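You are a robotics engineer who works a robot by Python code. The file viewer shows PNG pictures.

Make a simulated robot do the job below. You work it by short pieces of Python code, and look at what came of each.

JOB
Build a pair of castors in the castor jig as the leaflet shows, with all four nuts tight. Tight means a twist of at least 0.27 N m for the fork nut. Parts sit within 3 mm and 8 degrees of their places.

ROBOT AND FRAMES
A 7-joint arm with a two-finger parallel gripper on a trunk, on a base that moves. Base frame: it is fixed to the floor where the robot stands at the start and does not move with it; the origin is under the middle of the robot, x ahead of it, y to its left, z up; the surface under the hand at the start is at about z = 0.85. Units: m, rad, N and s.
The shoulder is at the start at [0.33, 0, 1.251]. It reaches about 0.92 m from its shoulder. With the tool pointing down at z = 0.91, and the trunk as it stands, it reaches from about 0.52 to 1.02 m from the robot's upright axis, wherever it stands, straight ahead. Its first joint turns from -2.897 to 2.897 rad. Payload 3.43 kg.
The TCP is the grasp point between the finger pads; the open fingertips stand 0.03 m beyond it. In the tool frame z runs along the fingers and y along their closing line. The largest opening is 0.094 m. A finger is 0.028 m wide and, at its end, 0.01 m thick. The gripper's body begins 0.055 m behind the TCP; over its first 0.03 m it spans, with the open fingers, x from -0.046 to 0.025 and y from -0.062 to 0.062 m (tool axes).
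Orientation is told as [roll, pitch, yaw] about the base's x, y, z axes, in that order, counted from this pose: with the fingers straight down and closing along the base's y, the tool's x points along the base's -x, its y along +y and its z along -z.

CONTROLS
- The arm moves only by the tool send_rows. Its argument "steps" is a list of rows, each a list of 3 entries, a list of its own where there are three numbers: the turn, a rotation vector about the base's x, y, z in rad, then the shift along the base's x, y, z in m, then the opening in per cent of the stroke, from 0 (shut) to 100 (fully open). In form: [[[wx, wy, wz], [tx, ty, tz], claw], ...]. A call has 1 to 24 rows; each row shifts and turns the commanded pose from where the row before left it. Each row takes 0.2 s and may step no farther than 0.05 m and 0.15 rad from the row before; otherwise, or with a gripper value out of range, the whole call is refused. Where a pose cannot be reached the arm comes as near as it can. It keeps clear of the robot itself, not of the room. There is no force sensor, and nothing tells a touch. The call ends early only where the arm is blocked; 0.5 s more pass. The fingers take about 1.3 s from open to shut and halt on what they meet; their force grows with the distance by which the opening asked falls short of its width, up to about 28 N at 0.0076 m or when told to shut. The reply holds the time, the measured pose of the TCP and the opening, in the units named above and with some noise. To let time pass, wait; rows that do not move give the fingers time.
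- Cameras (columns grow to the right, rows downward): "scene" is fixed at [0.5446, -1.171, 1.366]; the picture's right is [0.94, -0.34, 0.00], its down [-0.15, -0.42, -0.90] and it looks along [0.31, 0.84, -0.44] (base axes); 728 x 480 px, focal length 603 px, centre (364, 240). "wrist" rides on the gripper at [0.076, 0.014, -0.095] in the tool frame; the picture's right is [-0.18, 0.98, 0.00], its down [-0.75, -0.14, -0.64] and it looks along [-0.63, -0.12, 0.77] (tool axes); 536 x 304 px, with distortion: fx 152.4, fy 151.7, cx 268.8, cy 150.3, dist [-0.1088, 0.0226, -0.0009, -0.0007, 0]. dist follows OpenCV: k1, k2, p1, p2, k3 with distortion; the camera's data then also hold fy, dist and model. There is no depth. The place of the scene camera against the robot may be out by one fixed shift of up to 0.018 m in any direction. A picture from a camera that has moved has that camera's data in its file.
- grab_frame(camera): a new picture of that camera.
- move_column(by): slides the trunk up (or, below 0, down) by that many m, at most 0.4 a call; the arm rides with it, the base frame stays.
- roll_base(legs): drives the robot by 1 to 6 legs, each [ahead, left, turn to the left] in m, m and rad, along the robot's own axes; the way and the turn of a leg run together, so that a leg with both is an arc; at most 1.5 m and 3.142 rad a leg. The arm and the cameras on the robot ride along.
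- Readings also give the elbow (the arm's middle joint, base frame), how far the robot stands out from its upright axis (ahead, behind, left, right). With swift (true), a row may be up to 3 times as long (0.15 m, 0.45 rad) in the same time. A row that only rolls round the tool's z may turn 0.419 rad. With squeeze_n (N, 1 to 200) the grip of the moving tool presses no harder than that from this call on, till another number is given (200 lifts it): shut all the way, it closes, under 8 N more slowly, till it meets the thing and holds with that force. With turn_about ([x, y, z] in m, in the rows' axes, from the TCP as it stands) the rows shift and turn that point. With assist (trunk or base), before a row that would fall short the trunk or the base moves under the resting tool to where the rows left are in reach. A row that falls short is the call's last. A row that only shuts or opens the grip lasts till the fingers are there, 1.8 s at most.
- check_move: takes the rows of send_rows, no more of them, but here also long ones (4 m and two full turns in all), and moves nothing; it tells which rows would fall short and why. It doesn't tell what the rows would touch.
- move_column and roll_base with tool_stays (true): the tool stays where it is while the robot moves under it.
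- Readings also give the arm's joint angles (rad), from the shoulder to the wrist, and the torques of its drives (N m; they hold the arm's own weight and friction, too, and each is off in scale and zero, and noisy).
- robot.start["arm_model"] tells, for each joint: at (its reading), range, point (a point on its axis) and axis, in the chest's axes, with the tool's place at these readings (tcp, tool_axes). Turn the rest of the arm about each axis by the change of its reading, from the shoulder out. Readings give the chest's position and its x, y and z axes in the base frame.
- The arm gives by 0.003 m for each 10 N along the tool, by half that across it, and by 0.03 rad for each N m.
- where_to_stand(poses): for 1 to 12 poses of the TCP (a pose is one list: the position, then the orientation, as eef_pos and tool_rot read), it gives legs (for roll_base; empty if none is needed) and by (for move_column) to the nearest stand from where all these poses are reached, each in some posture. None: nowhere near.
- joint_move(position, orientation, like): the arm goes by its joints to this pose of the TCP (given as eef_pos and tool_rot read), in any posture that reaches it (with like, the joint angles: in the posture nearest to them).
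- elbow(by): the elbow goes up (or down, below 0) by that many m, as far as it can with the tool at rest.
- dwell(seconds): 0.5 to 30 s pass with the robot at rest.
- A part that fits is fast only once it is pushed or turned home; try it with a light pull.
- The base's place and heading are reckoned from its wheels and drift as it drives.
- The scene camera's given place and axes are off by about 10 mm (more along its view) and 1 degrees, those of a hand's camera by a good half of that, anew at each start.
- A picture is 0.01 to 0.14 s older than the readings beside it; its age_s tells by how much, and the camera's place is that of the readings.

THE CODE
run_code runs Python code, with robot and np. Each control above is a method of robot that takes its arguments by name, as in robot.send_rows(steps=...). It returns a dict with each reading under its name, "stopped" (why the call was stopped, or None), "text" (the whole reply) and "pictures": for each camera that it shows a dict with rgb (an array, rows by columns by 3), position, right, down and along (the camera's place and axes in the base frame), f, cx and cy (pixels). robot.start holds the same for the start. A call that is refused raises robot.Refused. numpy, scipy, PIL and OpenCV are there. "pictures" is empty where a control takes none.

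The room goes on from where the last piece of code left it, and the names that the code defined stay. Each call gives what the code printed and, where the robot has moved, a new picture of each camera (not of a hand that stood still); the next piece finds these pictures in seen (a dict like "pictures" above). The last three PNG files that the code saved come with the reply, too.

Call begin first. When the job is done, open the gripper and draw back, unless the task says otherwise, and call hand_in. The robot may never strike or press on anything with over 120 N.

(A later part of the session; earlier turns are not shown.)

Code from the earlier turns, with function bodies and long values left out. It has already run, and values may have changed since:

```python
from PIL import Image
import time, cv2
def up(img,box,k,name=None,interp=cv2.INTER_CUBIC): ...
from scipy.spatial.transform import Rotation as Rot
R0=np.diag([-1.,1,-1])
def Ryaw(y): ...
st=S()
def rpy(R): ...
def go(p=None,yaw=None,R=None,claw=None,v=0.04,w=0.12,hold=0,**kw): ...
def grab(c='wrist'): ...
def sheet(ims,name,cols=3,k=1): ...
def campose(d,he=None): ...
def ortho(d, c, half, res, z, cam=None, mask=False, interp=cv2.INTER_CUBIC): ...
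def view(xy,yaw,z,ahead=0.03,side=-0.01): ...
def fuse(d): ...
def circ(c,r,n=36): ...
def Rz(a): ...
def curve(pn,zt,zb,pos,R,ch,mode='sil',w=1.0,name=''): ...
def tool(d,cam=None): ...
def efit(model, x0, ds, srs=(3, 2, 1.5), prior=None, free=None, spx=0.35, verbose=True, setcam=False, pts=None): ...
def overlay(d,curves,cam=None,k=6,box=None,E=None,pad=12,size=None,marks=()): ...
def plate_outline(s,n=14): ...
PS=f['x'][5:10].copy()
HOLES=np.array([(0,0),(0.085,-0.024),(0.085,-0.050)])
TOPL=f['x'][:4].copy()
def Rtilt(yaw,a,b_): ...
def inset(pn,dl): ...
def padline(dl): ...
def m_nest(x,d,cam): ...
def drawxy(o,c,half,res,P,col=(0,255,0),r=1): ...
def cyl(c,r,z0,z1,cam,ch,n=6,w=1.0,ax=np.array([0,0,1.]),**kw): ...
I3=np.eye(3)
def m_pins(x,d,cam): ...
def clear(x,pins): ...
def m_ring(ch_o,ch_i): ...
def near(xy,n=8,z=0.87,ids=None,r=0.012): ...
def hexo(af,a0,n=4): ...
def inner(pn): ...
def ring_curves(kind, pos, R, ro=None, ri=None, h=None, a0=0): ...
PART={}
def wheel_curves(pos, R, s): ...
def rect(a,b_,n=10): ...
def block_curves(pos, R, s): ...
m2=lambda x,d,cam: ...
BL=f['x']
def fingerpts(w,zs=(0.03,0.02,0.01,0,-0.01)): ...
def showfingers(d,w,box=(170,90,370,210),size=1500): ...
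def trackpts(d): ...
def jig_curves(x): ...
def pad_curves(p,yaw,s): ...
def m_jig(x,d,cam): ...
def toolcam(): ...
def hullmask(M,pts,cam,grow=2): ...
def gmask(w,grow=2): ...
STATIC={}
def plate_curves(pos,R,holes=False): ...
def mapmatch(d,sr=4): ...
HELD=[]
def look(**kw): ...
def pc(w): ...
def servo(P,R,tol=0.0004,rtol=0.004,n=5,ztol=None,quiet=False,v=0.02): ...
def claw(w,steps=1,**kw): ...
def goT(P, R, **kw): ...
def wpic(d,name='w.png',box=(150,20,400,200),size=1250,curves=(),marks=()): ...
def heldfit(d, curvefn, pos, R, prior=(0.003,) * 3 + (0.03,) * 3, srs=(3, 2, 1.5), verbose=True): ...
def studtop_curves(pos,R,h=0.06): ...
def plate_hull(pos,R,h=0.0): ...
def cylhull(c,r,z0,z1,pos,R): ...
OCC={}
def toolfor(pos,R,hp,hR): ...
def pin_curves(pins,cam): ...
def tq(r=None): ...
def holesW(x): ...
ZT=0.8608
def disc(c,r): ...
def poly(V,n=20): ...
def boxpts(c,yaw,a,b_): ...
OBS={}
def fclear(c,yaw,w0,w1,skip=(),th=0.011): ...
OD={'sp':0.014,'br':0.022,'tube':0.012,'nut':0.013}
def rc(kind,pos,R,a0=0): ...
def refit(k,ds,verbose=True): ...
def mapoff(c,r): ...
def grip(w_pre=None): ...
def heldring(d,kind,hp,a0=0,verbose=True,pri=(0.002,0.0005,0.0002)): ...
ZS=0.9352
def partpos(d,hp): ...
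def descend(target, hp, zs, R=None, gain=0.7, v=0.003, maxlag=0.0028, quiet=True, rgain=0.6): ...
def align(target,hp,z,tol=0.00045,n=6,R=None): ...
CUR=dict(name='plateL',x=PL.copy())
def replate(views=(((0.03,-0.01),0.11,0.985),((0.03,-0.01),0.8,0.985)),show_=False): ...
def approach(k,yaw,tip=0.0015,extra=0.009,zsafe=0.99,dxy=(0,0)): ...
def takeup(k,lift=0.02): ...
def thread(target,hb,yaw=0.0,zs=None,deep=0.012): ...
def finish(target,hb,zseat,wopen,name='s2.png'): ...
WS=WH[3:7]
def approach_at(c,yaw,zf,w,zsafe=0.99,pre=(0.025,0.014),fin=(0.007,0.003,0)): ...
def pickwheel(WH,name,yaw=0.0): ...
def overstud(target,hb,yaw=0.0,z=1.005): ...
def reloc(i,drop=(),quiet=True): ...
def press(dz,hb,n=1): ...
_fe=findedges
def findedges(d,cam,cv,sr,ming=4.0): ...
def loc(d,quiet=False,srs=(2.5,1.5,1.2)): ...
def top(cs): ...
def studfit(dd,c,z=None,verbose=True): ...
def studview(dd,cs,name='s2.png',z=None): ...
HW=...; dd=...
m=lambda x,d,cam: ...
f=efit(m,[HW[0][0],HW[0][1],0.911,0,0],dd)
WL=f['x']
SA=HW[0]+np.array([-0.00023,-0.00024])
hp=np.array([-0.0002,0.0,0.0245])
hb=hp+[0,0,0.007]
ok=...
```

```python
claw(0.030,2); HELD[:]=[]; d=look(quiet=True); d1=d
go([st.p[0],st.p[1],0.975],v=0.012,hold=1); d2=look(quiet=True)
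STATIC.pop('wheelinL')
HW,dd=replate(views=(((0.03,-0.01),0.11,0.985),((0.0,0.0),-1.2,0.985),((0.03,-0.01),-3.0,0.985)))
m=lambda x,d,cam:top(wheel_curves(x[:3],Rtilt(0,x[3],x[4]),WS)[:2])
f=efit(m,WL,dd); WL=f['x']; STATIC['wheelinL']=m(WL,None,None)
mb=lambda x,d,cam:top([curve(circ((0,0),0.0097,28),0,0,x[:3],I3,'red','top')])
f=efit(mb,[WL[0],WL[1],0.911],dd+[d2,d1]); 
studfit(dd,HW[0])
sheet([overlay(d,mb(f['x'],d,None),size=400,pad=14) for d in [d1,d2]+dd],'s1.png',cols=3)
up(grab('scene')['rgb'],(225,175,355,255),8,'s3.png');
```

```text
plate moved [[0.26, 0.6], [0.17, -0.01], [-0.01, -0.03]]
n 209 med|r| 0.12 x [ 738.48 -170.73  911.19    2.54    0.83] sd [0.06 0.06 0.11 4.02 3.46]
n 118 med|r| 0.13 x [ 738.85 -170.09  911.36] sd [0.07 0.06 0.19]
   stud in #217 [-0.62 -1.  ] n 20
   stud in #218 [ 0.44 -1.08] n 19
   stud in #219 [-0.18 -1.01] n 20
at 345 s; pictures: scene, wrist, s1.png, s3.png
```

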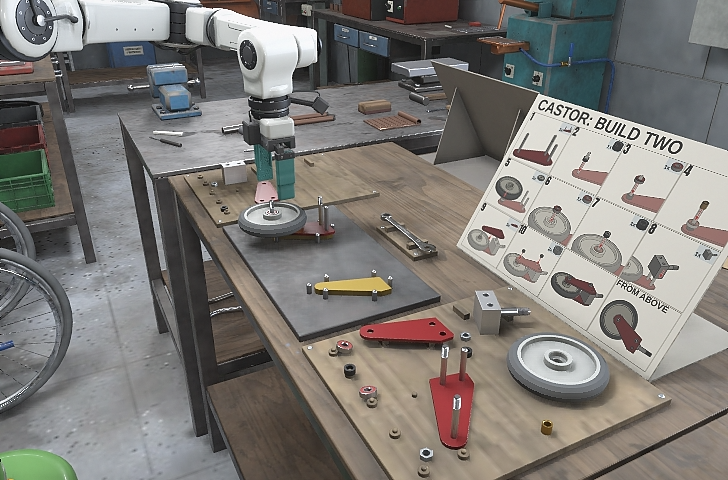

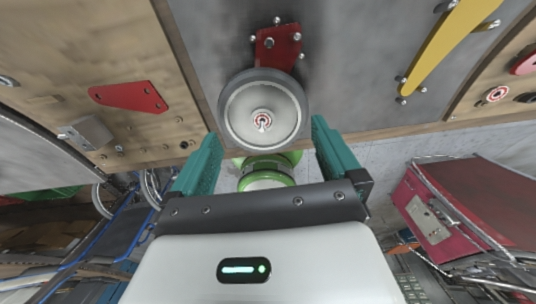

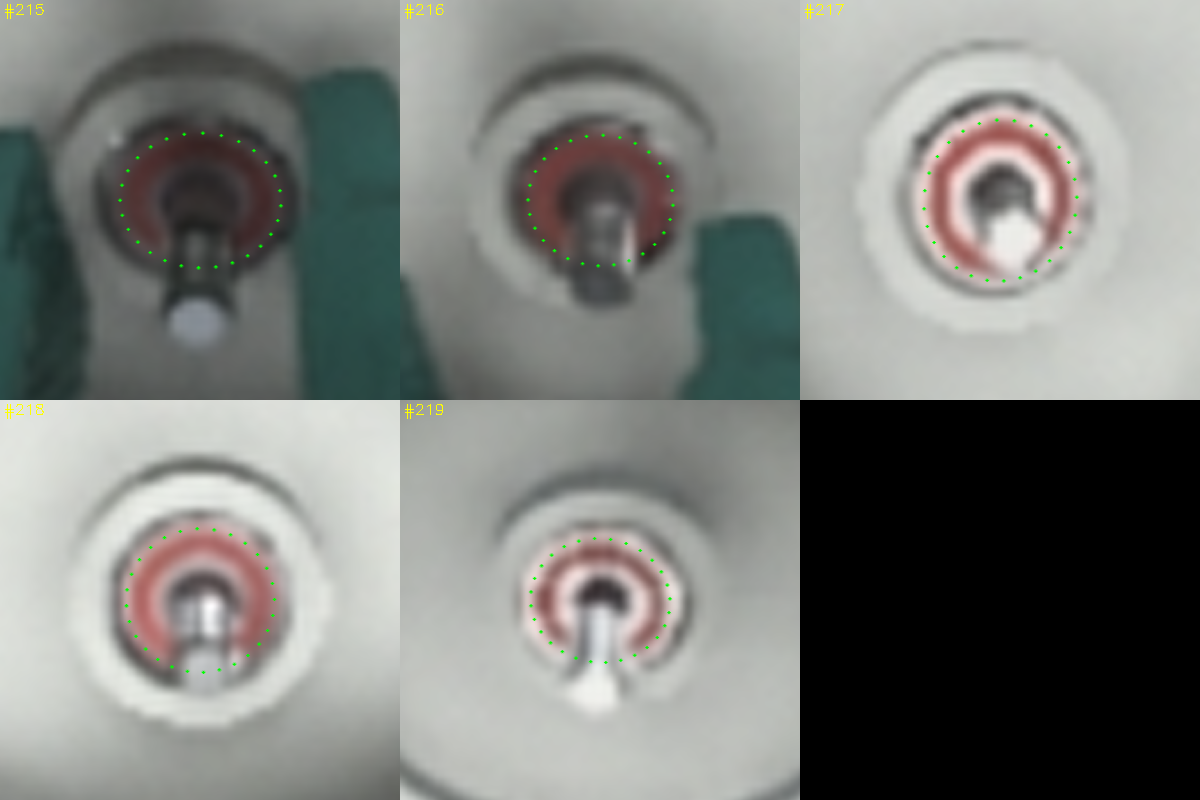

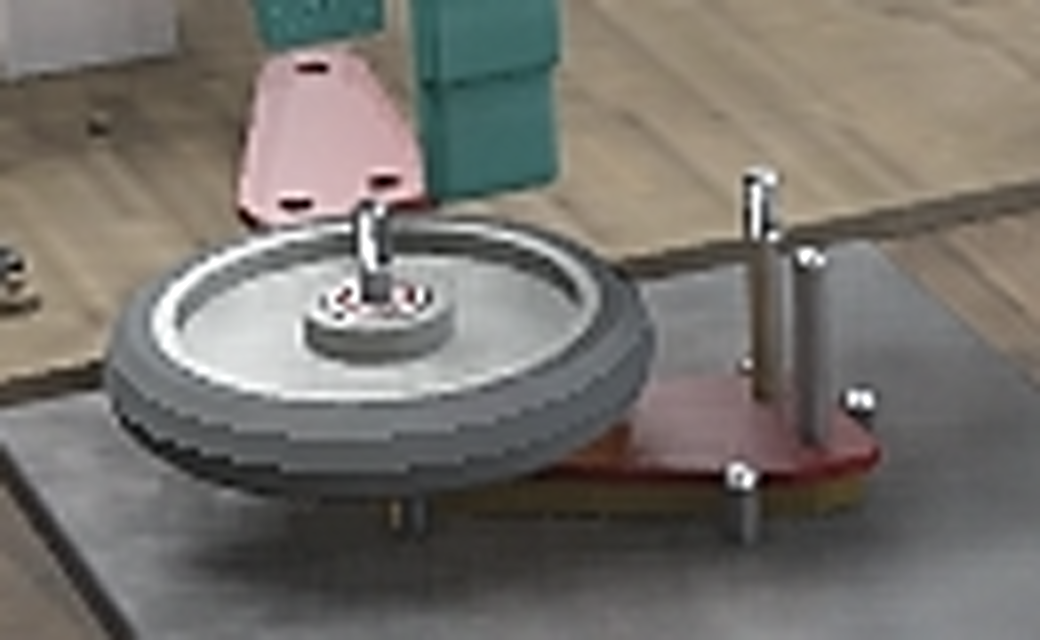

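```python
def studtops(x,which=(0,1)):
    Hh=holesW(x); return [dict(curve(circ(Hh[i],0.003,20),ZS,ZS,0,I3,'L','top',w=1.0),abs=True,mk='mask2') for i in which]
def refitplate(dd,which=(0,1),plate=True):
    x=CUR['x']
    f=efit(lambda x_,d,cam:(plate_curves(x_[:3],Rz(x_[3])) if plate else [])+studtops(x_,which),x,dd,srs=(2,1.5,1,1),free=(0.0003,0.0001),prior=[0.01,0.01,0,0.1],verbose=False)
    print('plate moved',((holesW(f['x'])-holesW(x))*1e3).round(2).tolist(),'studs',(holesW(f['x'])*1e3).round(2).tolist()); CUR['x']=f['x']
    if plate: STATIC[CUR['name']]=plate_curves(f['x'][:3],Rz(f['x'][3]))
    return holesW(f['x'])
def replate(views=(((0.03,-0.01),0.11,0.985),((0.03,-0.01),0.8,0.985)),which=(0,1),plate=True):
    x=CUR['x']; STATIC.pop(CUR['name'],None); dd=[]
    if st.p[2]<0.98: go([st.p[0],st.p[1],0.985],v=0.02)
    go(claw=100)
    for o,y,z in views: dd.append(loc(view(x[:2]+o,y,z,ahead=0.02),quiet=True))
    return refitplate(dd,which,plate),dd
HW=refitplate(dd)
OD['sp']=0.015
yaw=np.arctan2(-16.5,3.3); dxy=-0.004*np.array([np.cos(yaw),np.sin(yaw)])
print(fclear(PART['sp2'][:2]+dxy,yaw,0.014,0.024,('sp2',)))
go([st.p[0],st.p[1],0.99],-1.5)
d,ok=approach('sp2',yaw,tip=0.002,dxy=dxy)
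if ok: hp,hp2=takeup('sp2')
```

```text
plate moved [[-0.36, -1.12], [-0.2, -0.09], [0.1, -0.06]] studs [[738.7, -170.25], [826.01, -183.63], [829.2, -209.44]]
(np.float64(0.002835435604915067), 'peg1')
  z 917.7 (aim 917.8) err [0.88 0.82] rpy [    1.     3. -1368.] tq [12.67 -7.53  2.9  -0.64  0.06  0.04] w 0.0244
  z 908.0 (aim 906.8) err [0.03 0.5 ] rpy [    3.     2. -1368.] tq [12.99 -7.4   3.29 -0.7  -0.02  0.  ] w 0.0244
  refit sp2 [672.69 -14.8 ] moved [ 0.01 -0.32] ang 0.0
  z 900.2 (aim 899.8) err [-0.49  0.58] rpy [    2.     2. -1369.] tq [12.38 -7.24  2.93 -0.64  0.07 -0.01] w 0.0244
  z 895.9 (aim 895.8) err [-0.24  0.68] rpy [    3.     3. -1368.] tq [12.54 -7.38  3.13 -0.67  0.03  0.03] w 0.0244
  z 892.7 (aim 892.8) err [0.62 0.73] rpy [    2.     3. -1367.] tq [12.54 -7.43  3.09 -0.66  0.04  0.01] w 0.0244
width 0.0136 expected [-4.4572 -0.7391 23.7194]
n 7 med|r| 0.21 x [-0.14  0.02 -0.    0.  ] sd [0.39 0.43 0.2  0.  ]
held [-4.5985  0.1222 23.718 ] w 0.0136
at 357 s; pictures: scene, wrist, s1.png
```

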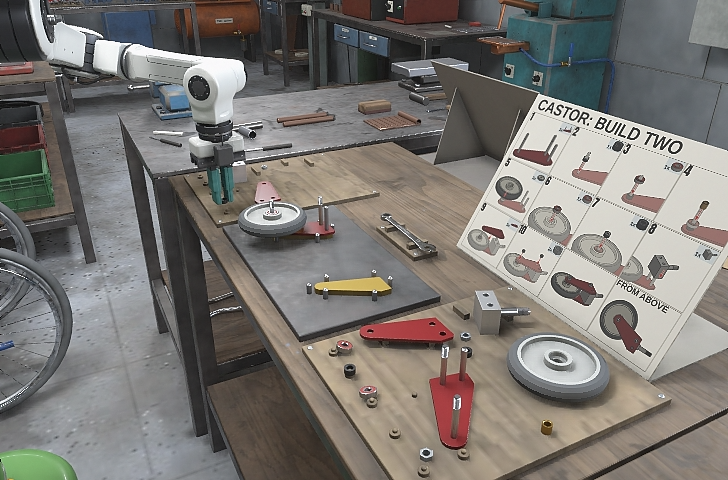

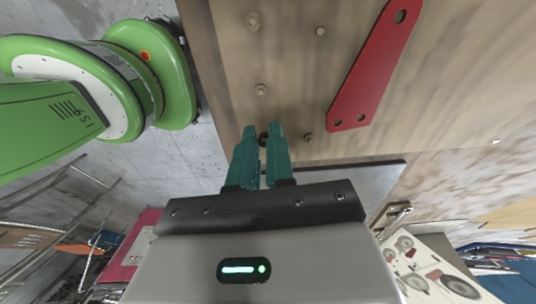

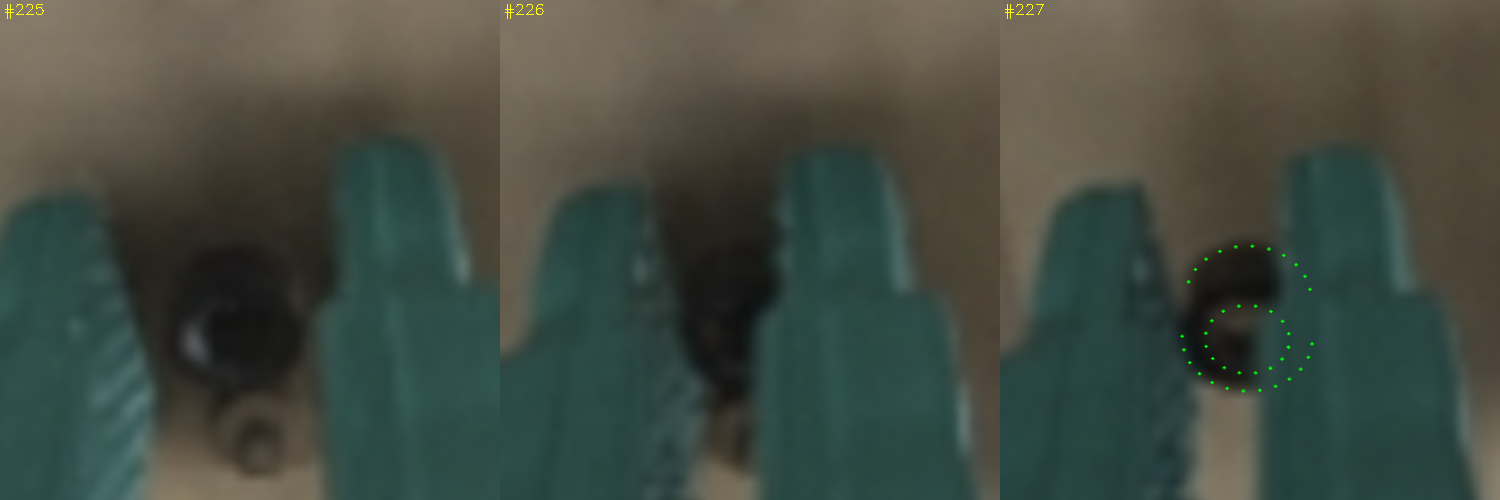

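```python
hp=np.array([-0.0045,0.0,0.0237]); hb=hp+[0,0,0.008]
d,ok=thread(HW[0],hb)
```

```text
z 950.4 (aim 951.2) err [ 0.74 -0.65] rpy [ 2.  1. -4.] tq [13.8  -8.09  2.05 -0.68 -0.14 -0.02] w 0.0136
  z 944.2 (aim 944.2) err [ 0.22 -0.45] rpy [ 4.  1. -5.] tq [13.45 -7.94  2.21 -0.68  0.04 -0.03] w 0.0136
  z 938.5 (aim 939.2) err [ 1.06 -0.44] rpy [ 5.  2. -5.] tq [13.49 -7.88  2.16 -0.68  0.03  0.01] w 0.0136
  z 938.7 (aim 938.2) err [ 0.25 -0.16] rpy [ 5.  1. -5.] tq [13.98 -8.07  1.94 -0.77 -0.06  0.01] w 0.0136
aligned True
  z 934.6 (aim 934.2) err [0.61 0.23] rpy [ 5.  2. -5.] tq [13.26 -8.05  2.26 -0.68  0.05  0.03] w 0.0136
  z 931.9 (aim 931.2) err [-0.52  0.41] rpy [-1.  4. -4.] tq [12.8  -7.45  2.64 -0.99 -0.19  0.02] w 0.0136
  z 926.7 (aim 927.2) err [-0.26 -0.3 ] rpy [-2.  5. -4.] tq [13.14 -7.85  2.15 -0.81  0.1   0.05] w 0.0136
  z 921.7 (aim 923.2) err [-0.19 -0.46] rpy [-2.  4. -4.] tq [13.25 -8.14  2.34 -0.74  0.2  -0.01] w 0.0136
at 367 s; pictures: scene, wrist, s1.png
```

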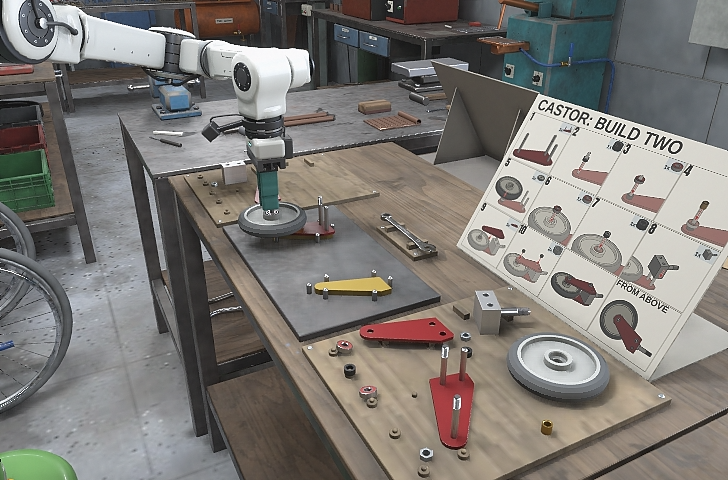

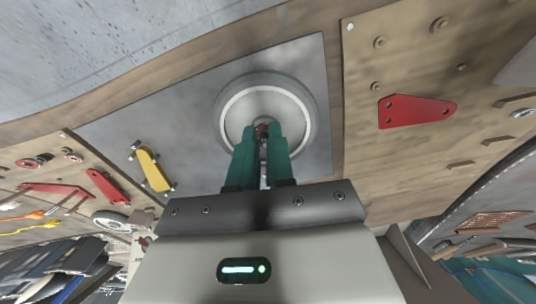

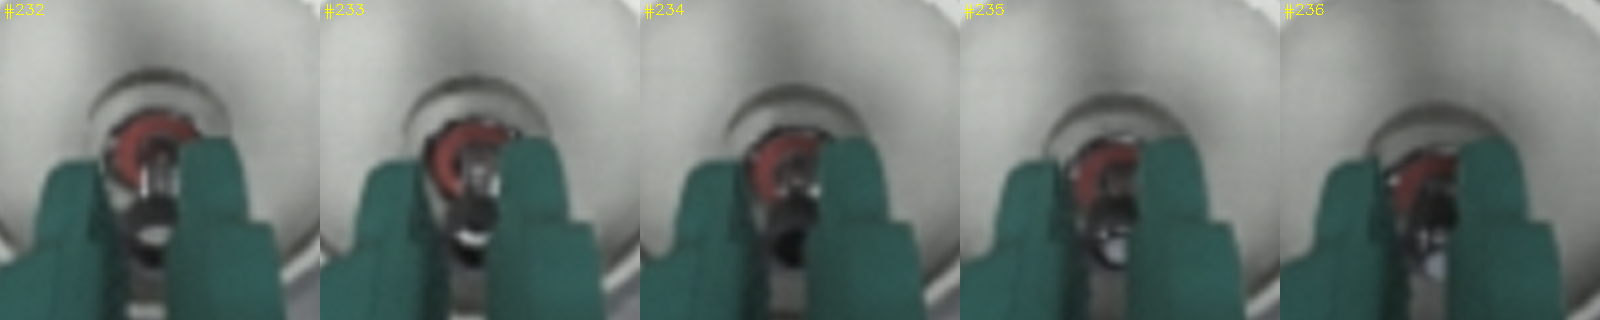

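```python
d,ok=finish(HW[0],hb,0.9115,0.024)
HW,dd=replate(views=(((0.03,-0.01),0.11,0.985),((0.075,-0.03),0.11,0.985),((0.07,-0.025),-1.4,0.985),((0.05,-0.02),-3.0,0.985)))
studview(dd,HW[:2],'s3.png')
BS=BL[4:9].copy()
def pickblock(BL,name,yaw):
    d,ok=approach_at(BL[:2],yaw,BL[2]-0.022+0.03,0.062,pre=(0.045,0.032),fin=(0.02,0.008,0))
    if not ok: return
    w=grip(0.053); STATIC.pop(name); OBS.pop('block',None); mapoff(BL,0.045); mapoff(BL[:2]+Rz(BL[3])[:2,0]*0.04,0.035); d=look(quiet=True)
    hp=d['R'].T@(BL[:3]-d['P']); hR=d['R'].T@Rz(BL[3]); print('width',w,'expected',hp*1e3,Rot.from_matrix(R0@hR).as_rotvec()*1e3)
    fn=lambda p,R:block_curves(p,R,BS)
    hp1,hR1,dd1,cs1=heldfit(d,fn,hp,hR,prior=(0.002,0.002,0.0002,0.002,0.002,0.02),srs=(2,1.5,1)); print('gripped',hp1*1e3,Rot.from_matrix(R0@hR1).as_rotvec()*1e3)
    HELD[:]=[np.array([[x,y,z] for x in (-0.013,0.013) for y in (-0.025,0.025) for z in (0,-0.042)])@hR1.T+hp1,np.array([[x,y,z] for x in (0.013,0.06) for y in (-0.005,0.005) for z in (-0.016,-0.026)])@hR1.T+hp1]
    go(st.p+[0,0,0.015],v=0.005,hold=2); d=look(quiet=True)
    hp2,hR2,dd,cs=heldfit(d,fn,hp1,hR1,prior=(0.0005,0.0005,0.0002,0.002,0.01,0.01),srs=(2,1.5,1)); print('lifted',hp2*1e3,Rot.from_matrix(R0@hR2).as_rotvec()*1e3,tq())
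    bx=(215,85,315,185)
    sheet([overlay(dd1,cs1,box=bx,size=750),overlay(dd,cs,box=bx,size=750)],'s1.png',cols=2)
    return hp1,hR1,hp2,hR2
go([0.76,-0.05,0.99],-0.8); go([0.73,0.10,0.99],1.2)
res=pickblock(BL,'blockL',BL[3])
```

```text
z 915.1 (aim 914.5) err [0.51 0.73] rpy [-3.  6. -4.] tq [13.06 -7.74  2.19 -0.67  0.06  0.06] w 0.0136
  z 913.3 (aim 912.0) err [-0.14  0.73] rpy [-4.  4. -4.] tq [13.31 -7.57  3.08 -0.82 -0.25 -0.03] w 0.0136
plate moved [[0.1, 0.4], [0.04, 0.06], [-0.05, 0.05]] studs [[738.8, -169.85], [826.05, -183.57], [829.14, -209.39]]
  z 956.0 (aim 955.5) err [ 1.49 -0.82] rpy [  -0.    2. 1637.] tq [15.09 -8.61  2.76 -0.69  0.06  0.02] w 0.0620
  z 941.8 (aim 942.5) err [-0.08 -0.17] rpy [  -1.    2. 1637.] tq [14.92 -8.62  2.6  -0.7   0.05  0.04] w 0.0620
  z 931.3 (aim 930.5) err [ 0.01 -0.1 ] rpy [  -1.    1. 1637.] tq [15.13 -8.33  2.62 -0.81  0.06 -0.01] w 0.0620
  z 917.6 (aim 918.5) err [0.78 0.95] rpy [  -1.    1. 1637.] tq [14.75 -8.24  2.96 -0.66  0.06  0.01] w 0.0620
  z 911.7 (aim 910.5) err [-0.2   0.42] rpy [  -1.    2. 1636.] tq [14.75 -8.37  2.82 -0.76  0.03  0.04] w 0.0620
width 0.05 expected [0.3776 0.0564 9.0475] [-0.16   -1.9762 -0.9962]
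n 55 med|r| 0.22 x [ 0.27  0.02  0.04 -0.04  0.17  6.73] sd [0.18 0.17 0.19 1.99 1.97 6.26]
gripped [0.6478 0.0748 9.0833] [-0.1226 -1.8066 -7.7259]
n 54 med|r| 0.23 x [-0.24  0.08  0.06 -0.01 16.38  1.36] sd [0.16 0.16 0.19 1.98 7.14 5.39]
lifted [0.4048 0.1583 9.1412] [-0.1755 14.5704 -9.0884] [ 1.09 15.3  -9.22  2.93 -0.87 -0.04  0.03]
at 400 s; pictures: scene, wrist, s2.png, s3.png, s1.png
```

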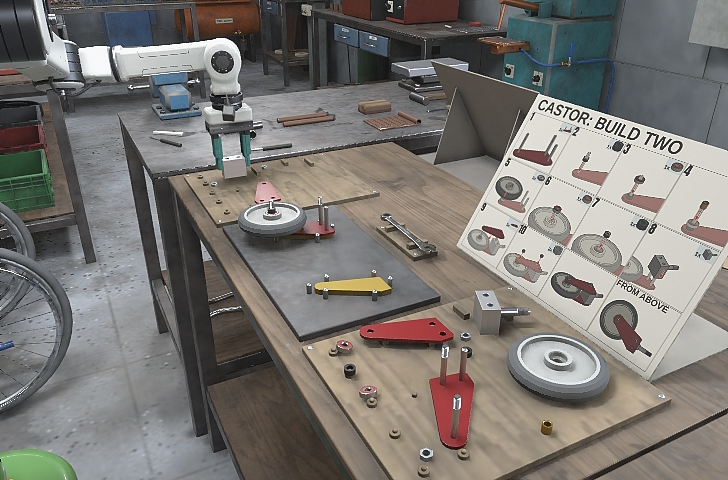

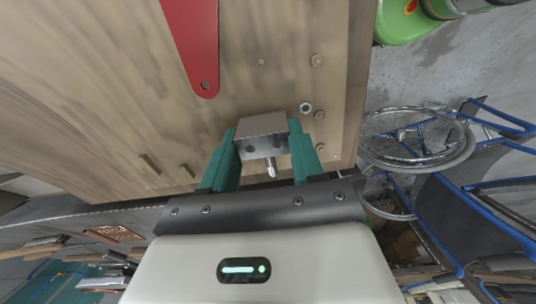

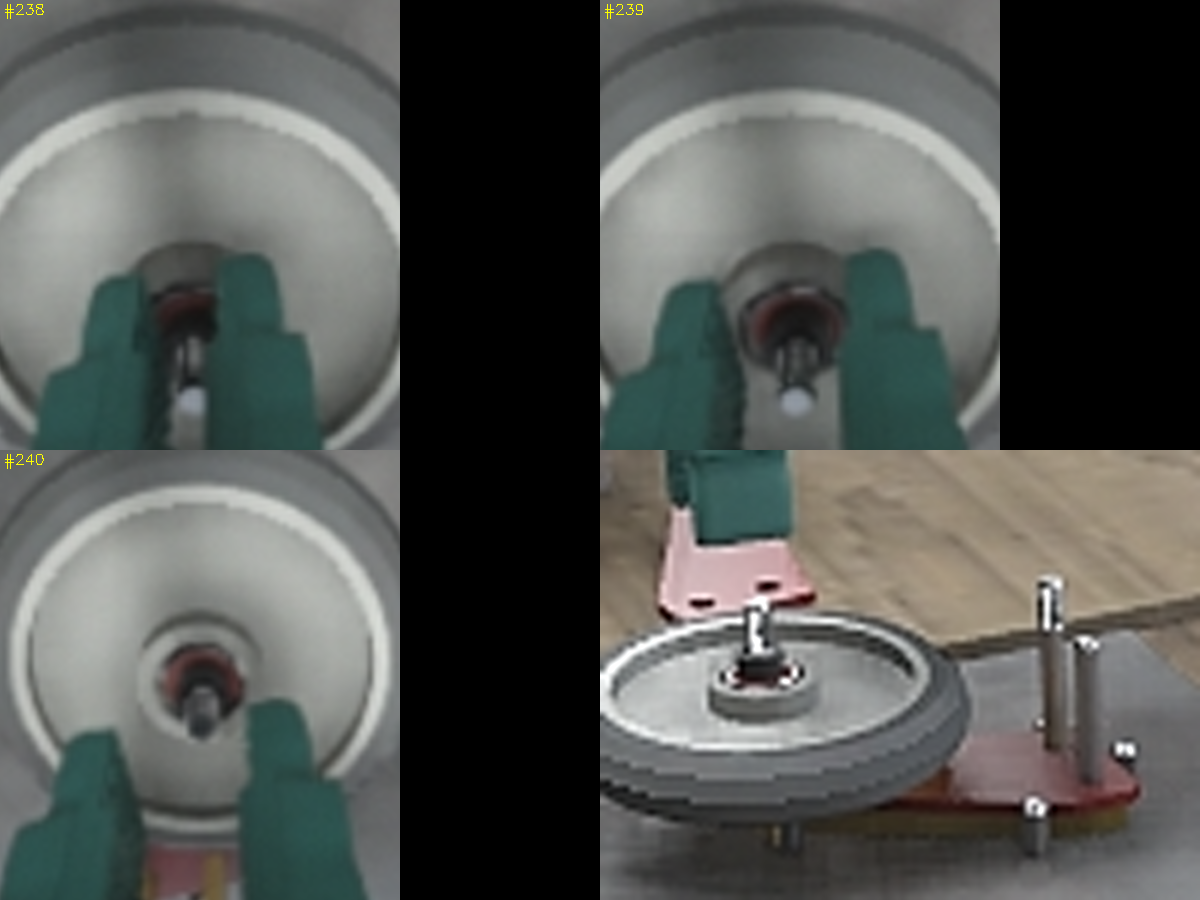

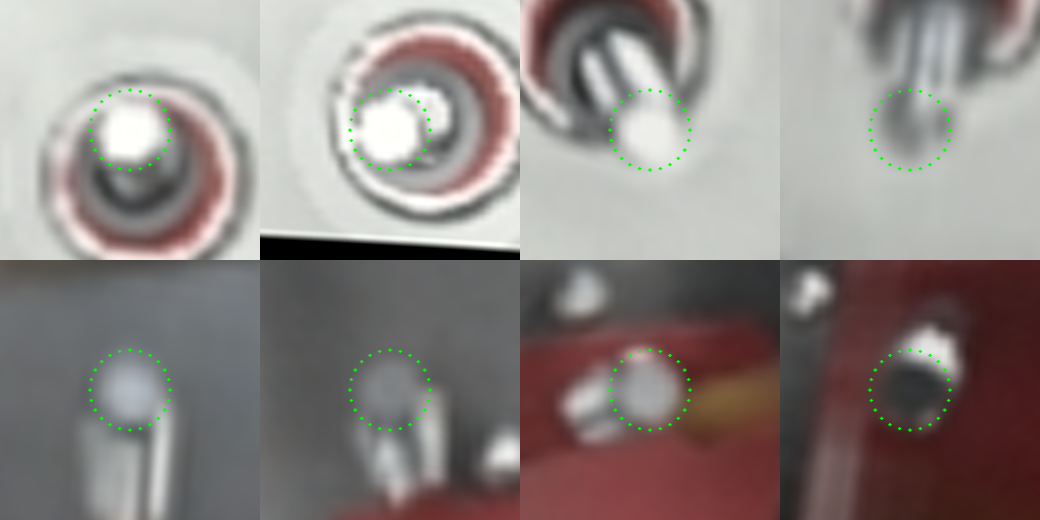

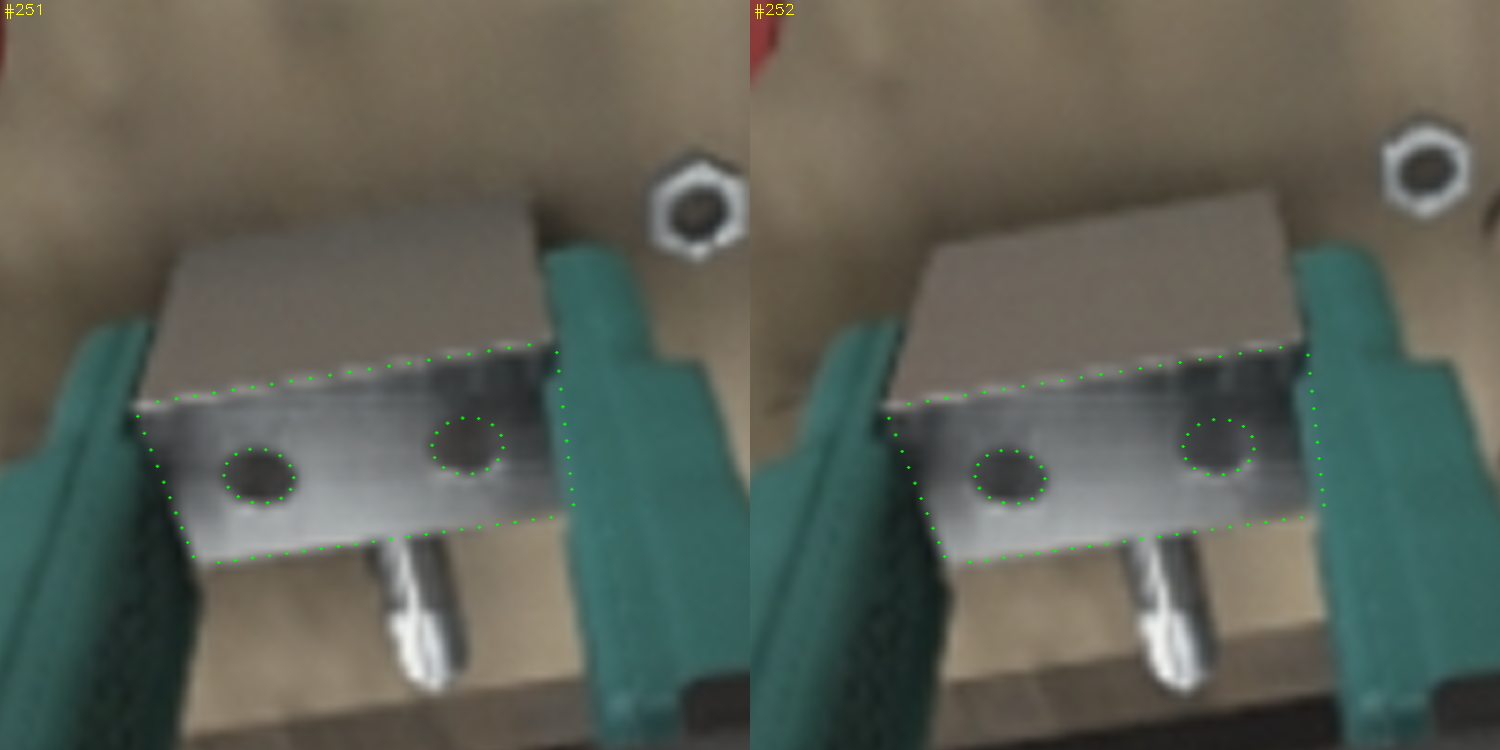

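```python
hp=np.array([0.00045,0.00005,0.00905]); hb=hp+[0.0001,0,0.042]
yawP=CUR['x'][3]; MB=HW[1:].mean(0); print(yawP,MB)
go([st.p[0],st.p[1],1.01],v=0.015)
d=overstud(MB,hb,yaw=yawP,z=1.01)
d,ok=descend(MB,hb,[ZS+0.012,ZS+0.006,ZS+0.003],R=Ryaw(yawP),gain=0.8,v=0.004,rgain=0.8)
d,ok=align(MB,hb,ZS+0.0028,R=Ryaw(yawP),n=4); print(ok)
hp2,hR2,dd,cs=heldfit(d,lambda p,R:block_curves(p,R,BS),hp,R0,prior=(0.001,0.001,0.0002,0.002,0.002,0.01),srs=(2,1.5,1))
pb=np.array([[x,y,-0.042] for x in (-0.013,) for y in np.linspace(-0.025,0.025,8)])@R0.T+hp
Image.fromarray(overlay(d,d['cs'],box=(200,70,330,200),size=1100,marks=[d['P']+d['R']@p for p in pb])).save('w.png')
up(grab('scene')['rgb'],(255,150,385,250),8,'s3.png');
```

```text
0.11918080826570145 [ 0.8276 -0.1965]
#253 true [ 827.69 -196.63 1011.08] rpy [  1.8  -3.5 115.5] | true-cmd [-2.4  -3.48  4.52] [ -1.3  -4.3 -14.3] | true-read [-0.37  0.18  0.18] | pts 24 n 344 med 0.09 sd [0.14 0.1  0.08] w 0.0500
  z 947.9 (aim 947.2) err [ 0.59 -0.25] rpy [  1.  -2. 117.] tq [16.35 -9.48  1.66 -0.78  0.06  0.02] w 0.0500
  z 940.2 (aim 941.2) err [0.45 0.33] rpy [  1.  -2. 117.] tq [16.03 -9.39  1.71 -0.79  0.02  0.02] w 0.0500
  z 937.2 (aim 938.2) err [-0.16  0.65] rpy [  2.  -2. 117.] tq [15.92 -9.29  1.71 -0.76  0.02  0.04] w 0.0500
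  z 936.9 (aim 938.0) err [-0.15  0.69] rpy [  2.  -2. 117.] tq [16.23 -9.5   1.97 -0.83 -0.06  0.01] w 0.0500
  z 938.7 (aim 938.0) err [0.02 0.82] rpy [  3.  -2. 117.] tq [16.72 -9.68  1.56 -0.87  0.01  0.02] w 0.0500
  z 938.6 (aim 938.0) err [ 0.82 -0.46] rpy [  1.  -2. 117.] tq [16.09 -9.33  2.08 -0.81  0.04  0.06] w 0.0500
  z 938.0 (aim 938.0) err [ 0.22 -0.08] rpy [  1.  -3. 117.] tq [16.09 -9.4   1.97 -0.77 -0.07 -0.03] w 0.0500
True
n 62 med|r| 0.14 x [ 0.19 -0.14 -0.06 -0.08 -0.63 -3.03] sd [0.15 0.11 0.19 1.98 1.94 4.77]
at 410 s; pictures: scene, wrist, w.png, s3.png
```

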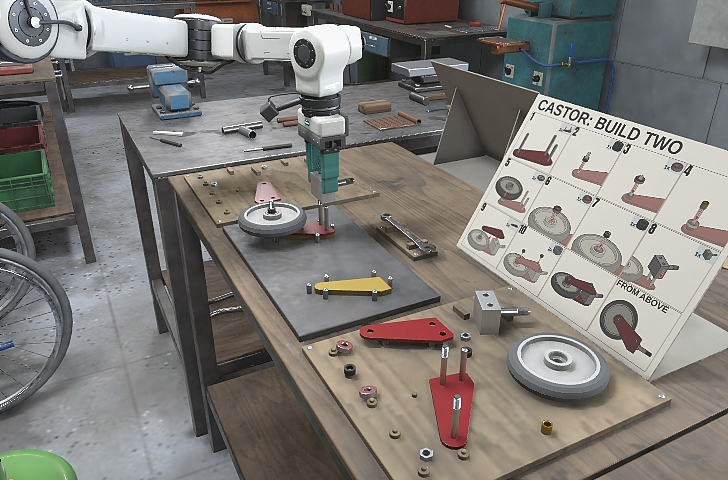

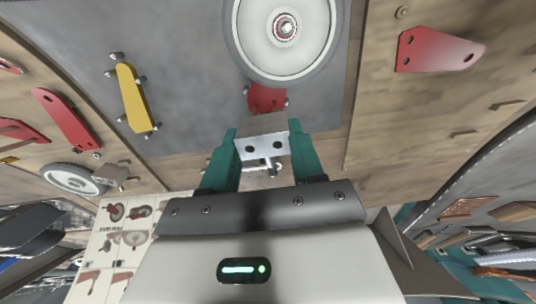

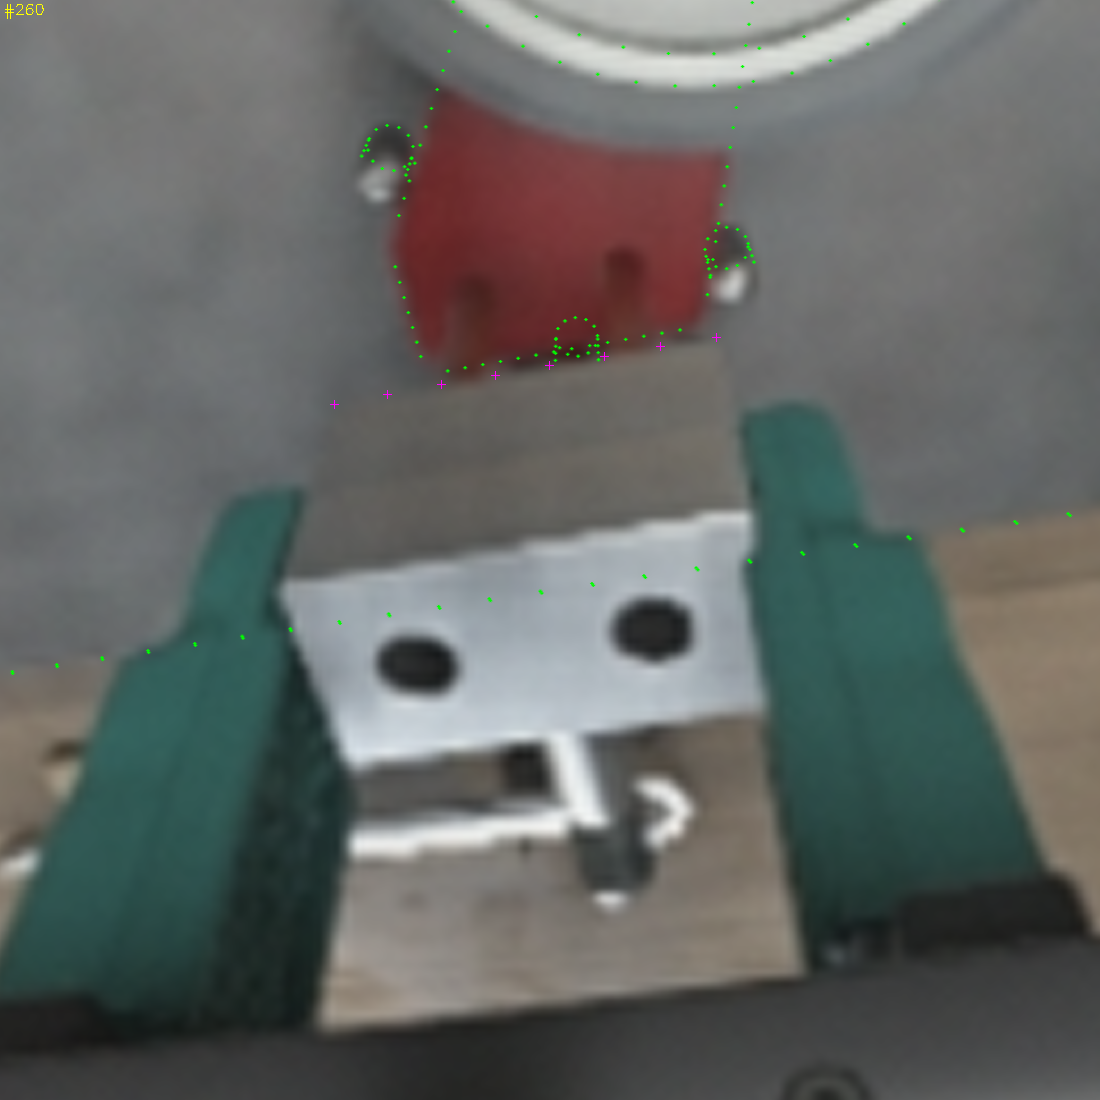

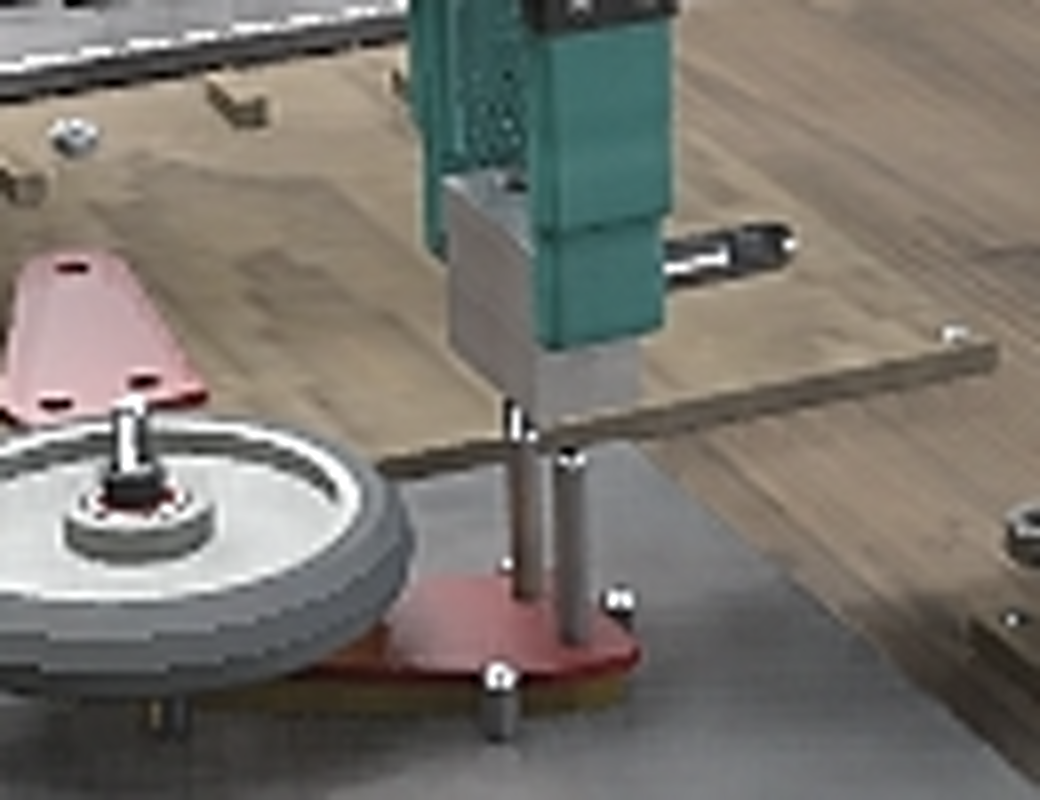

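```python
d,ok=descend(MB,hb,[0.934,0.931,0.927,0.924,0.921,0.914,0.905,0.895,0.885,0.879],gain=0.5,v=0.003,maxlag=0.0025)
hp2,hR2,dd,cs=heldfit(d,lambda p,R:block_curves(p,R,BS),hp,R0,prior=(0.001,0.001,0.001,0.002,0.01,0.01),srs=(2,1.5,1))
if ok: d=press(0.0015,hb,3)
Image.fromarray(overlay(d,[],box=(200,70,330,200),size=900)).save('w.png')
up(grab('scene')['rgb'],(255,160,385,260),8,'s3.png');
```

```text
z 934.9 (aim 934.0) err [-0.84  0.24] rpy [  1.  -2. 117.] tq [16.04 -9.32  1.61 -0.78  0.05  0.04] w 0.0500
  z 930.5 (aim 931.0) err [-0.69 -0.65] rpy [  1.  -1. 117.] tq [16.05 -9.32  1.76 -0.79  0.03  0.05] w 0.0500
  z 927.2 (aim 927.0) err [-0.79  0.11] rpy [  3.   3. 116.] tq [16.09 -9.31  1.76 -0.88 -0.14  0.03] w 0.0500
  z 924.0 (aim 924.0) err [-0.29  0.65] rpy [  4.   6. 116.] tq [16.23 -9.2   1.9  -0.74 -0.06 -0.01] w 0.0500
  z 920.4 (aim 921.0) err [-0.09  0.67] rpy [  5.   6. 117.] tq [16.12 -9.39  2.13 -0.79 -0.02  0.03] w 0.0500
  z 913.7 (aim 914.0) err [-0.43  0.07] rpy [  5.   4. 117.] tq [16.06 -9.48  2.05 -0.83 -0.05  0.01] w 0.0500
  z 905.2 (aim 905.0) err [ 0.41 -0.17] rpy [  5.   6. 117.] tq [16.05 -9.27  2.21 -0.77  0.06  0.04] w 0.0500
  z 894.9 (aim 895.0) err [ 0.5  -0.11] rpy [  5.   5. 116.] tq [15.98 -9.42  1.93 -0.74  0.08  0.05] w 0.0500
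  z 885.0 (aim 885.0) err [-0.19 -0.32] rpy [  5.   4. 117.] tq [15.92 -9.21  2.61 -0.79  0.04 -0.04] w 0.0500
  z 880.8 (aim 879.0) err [ 0.1  -0.46] rpy [  5.   5. 117.] tq [15.88 -9.22  2.52 -0.78  0.01  0.03] w 0.0500
n 56 med|r| 0.19 x [ 0.24 -0.03 -0.15 -0.08 -6.53 -2.49] sd [0.44 0.2  0.59 1.98 7.6  5.11]
  press: z 877.88 true-cmd 3.70 tq [15.89 -9.12  2.6  -0.84 -0.02  0.  ]
  press: z 877.35 true-cmd 4.66 tq [14.96 -8.12  2.1  -0.5   0.15 -0.01]
  press: z 877.29 true-cmd 6.10 tq [14.21 -7.44  1.4  -0.37  0.22  0.03]
at 421 s; pictures: scene, wrist, w.png, s3.png
```

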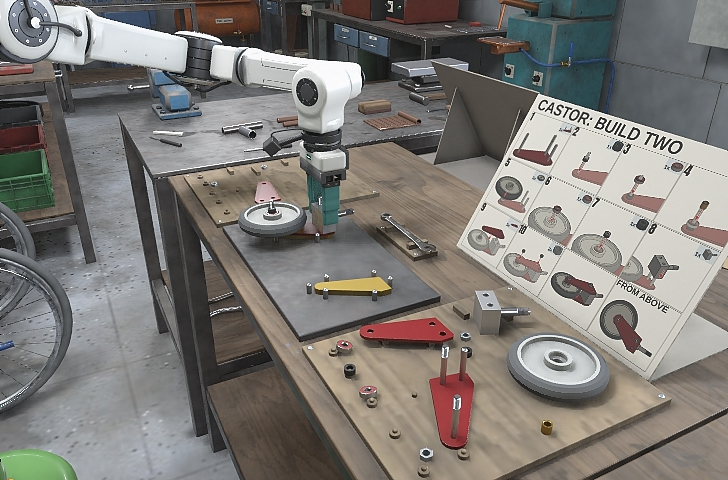

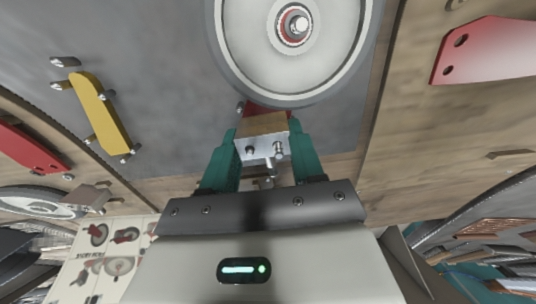

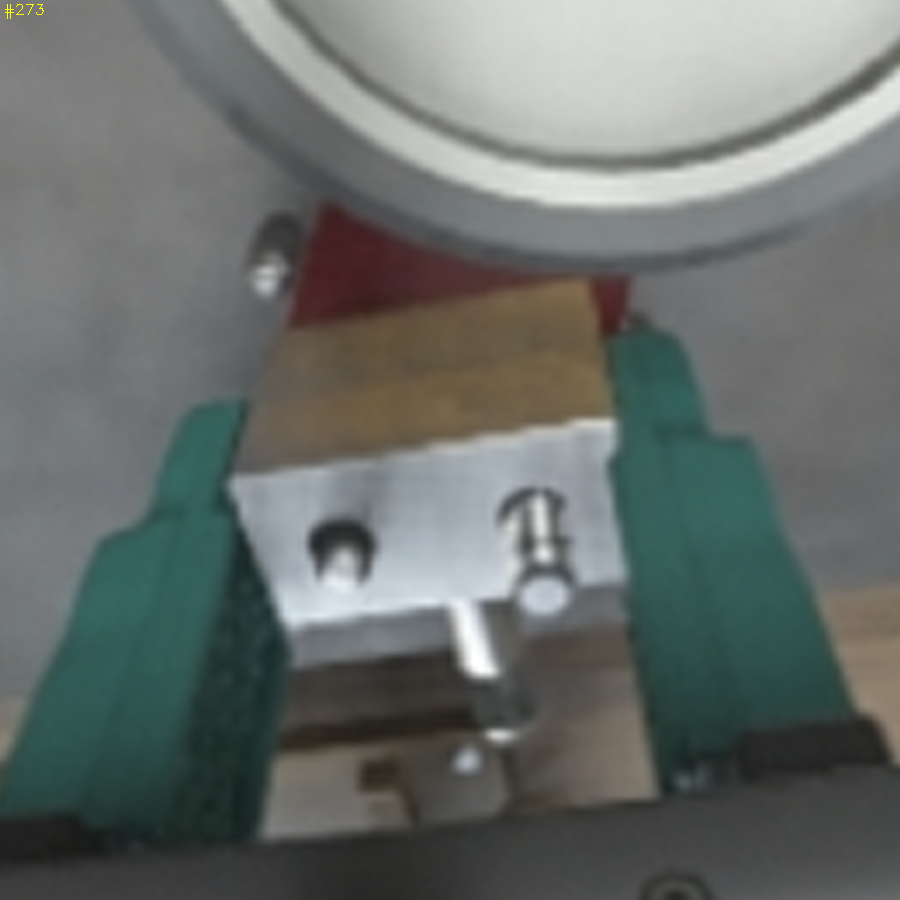

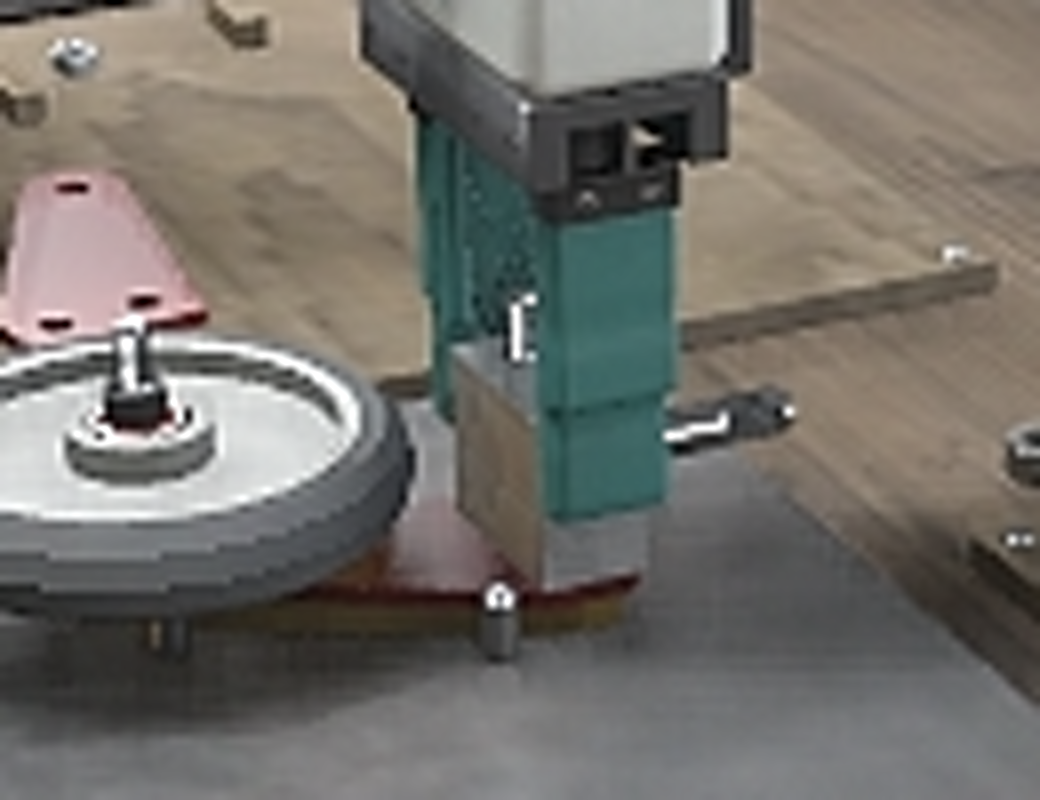

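```python
go(st.p+[0,0,0.003],v=0.002); claw(0.064,2); HELD[:]=[]
go([st.p[0],st.p[1],0.99],v=0.012)
def boxhull(c,yaw,a,b_,z0,z1,x0=None): return np.array([[x,y,0] for x in ((-a if x0 is None else x0),a) for y in (-b_,b_)]*2)@Rz(yaw).T+np.c_[np.tile(c[:2],(8,1)),[z0]*4+[z1]*4]
OCC['blockL']=boxhull(MB,yawP,0.0135,0.0255,0.877,0.9195); OCC['stemL']=boxhull(MB,yawP,0.06,0.005,0.893,0.903,0.013)
STATIC.pop('wheelinL')
HW,dd=replate(views=(((0.03,-0.01),0.11,0.985),((0.075,-0.03),0.11,0.985),((0.07,-0.025),-1.4,0.985),((0.05,-0.02),-3.0,0.985)))
m=lambda x,d,cam:top(wheel_curves(x[:3],Rtilt(0,x[3],x[4]),WS)[:2])
f=efit(m,WL,dd); WL=f['x']; STATIC['wheelinL']=m(WL,None,None)
mb=lambda x,d,cam:top(block_curves(x[:3],Rz(x[3]),BS)[:1])
f=efit(mb,[MB[0],MB[1],0.919,yawP],dd); BLin=f['x']
sheet([drawxy(ortho(d,c,0.013,0.0001,z),c,0.013,0.0001,circ(c,0.004,24)[0]) for c,z in zip(HW,(ZS,ZS,0.924)) for d in dd],'s3.png',cols=4)
# centre of mass and grip of the top plate
p,n=inset(plate_outline(PS,60),0.0006); img=np.zeros((1600,1600),np.uint8); cv2.fillConvexPoly(img,cv2.convexHull(np.round((p+0.06*np.array([0.4,1.3]))*1e4).astype(np.int32)),1)
for h in HOLES: cv2.circle(img,tuple(np.round((h+0.06*np.array([0.4,1.3]))*1e4).astype(int).tolist()),45,0,-1)
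yy,xx=np.nonzero(img); COM=np.array([xx.mean(),yy.mean()])/1e4-0.06*np.array([0.4,1.3])
r_,x1,y1,y2,x3=PS; a1=np.arctan2(y1,x1)+np.arccos(r_/np.hypot(x1,y1))-np.pi/2; a3=np.arctan2(y2,x3)-np.arccos(r_/np.hypot(x3,y2))+np.pi/2
AX=(a1+a3)/2; ua=np.array([np.cos(AX),np.sin(AX)]); sC=COM@ua; print('COM',COM,'axis',AX,'taper',a1-a3,'along',sC,'across',COM@[-ua[1],ua[0]])
GP=(sC+0.002-0.014)*ua; WG=2*((r_-0.0006)/np.cos((a1-a3)/2)+(sC+0.002)*np.tan((a1-a3)/2)); print('grip',GP,'width',WG)
c=TOPL[:2]+Rz(TOPL[3])[:2,:2]@GP; print(fclear(c,TOPL[3]+AX,0.04,WG+0.012,('top',)))
go([0.77,-0.08,0.99],-1.9)
d,ok=approach_at(c,TOPL[3]+AX,ZT+0.03+0.002,WG+0.012,pre=(0.025,0.012),fin=(0.005,0.0))
d=press(0.001,np.array([0,0,0.03]),3)
wpic(d,box=(190,30,350,190),size=900,curves=STATIC['topL'])
```

```text
plate moved [[0.08, -0.15], [0.01, -0.59], [-0.12, -0.61]] studs [[738.88, -170.0], [826.06, -184.17], [829.02, -210.0]]
n 245 med|r| 0.09 x [ 738.67 -170.8   911.1    -0.18    6.02] sd [0.05 0.06 0.09 3.84 2.8 ]
n 233 med|r| 0.19 x [ 827.66 -197.32  919.27  121.8 ] sd [0.06 0.06 0.13 3.19]
COM [ 0.0481 -0.0216] axis -0.4105197253936732 taper 0.27011054079039587 along 0.052678777711086304 across -0.0006192583040400849
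grip [ 0.0373 -0.0162] width 0.04367027048312981
(np.float64(0.01741919809358639), 'pin')
  z 916.9 (aim 917.8) err [0.12 1.14] rpy [   -4.     4. -1705.] tq [15.48 -8.55  2.31 -0.69  0.04  0.05] w 0.0559
  z 904.5 (aim 904.8) err [-1.33  2.2 ] rpy [    1.    -6. -1704.] tq [15.23 -8.67  2.75 -0.64  0.07 -0.03] w 0.0559
  z 897.9 (aim 897.8) err [-0.11  0.46] rpy [    3.    -5. -1704.] tq [15.06 -8.45  2.33 -0.69  0.04  0.06] w 0.0559
  z 892.0 (aim 892.8) err [0.49 0.55] rpy [   -2.     2. -1704.] tq [14.85 -8.71  2.48 -0.76  0.07  0.06] w 0.0559
  press: z 861.69 true-cmd 3.58 tq [14.93 -8.49  2.83 -0.63 -0.03 -0.01]
  press: z 861.08 true-cmd 3.98 tq [15.04 -8.56  2.44 -0.7   0.    0.02]
  press: z 860.95 true-cmd 4.84 tq [15.12 -8.45  2.81 -0.61  0.06 -0.01]
at 443 s; pictures: scene, wrist, s3.png, w.png
```

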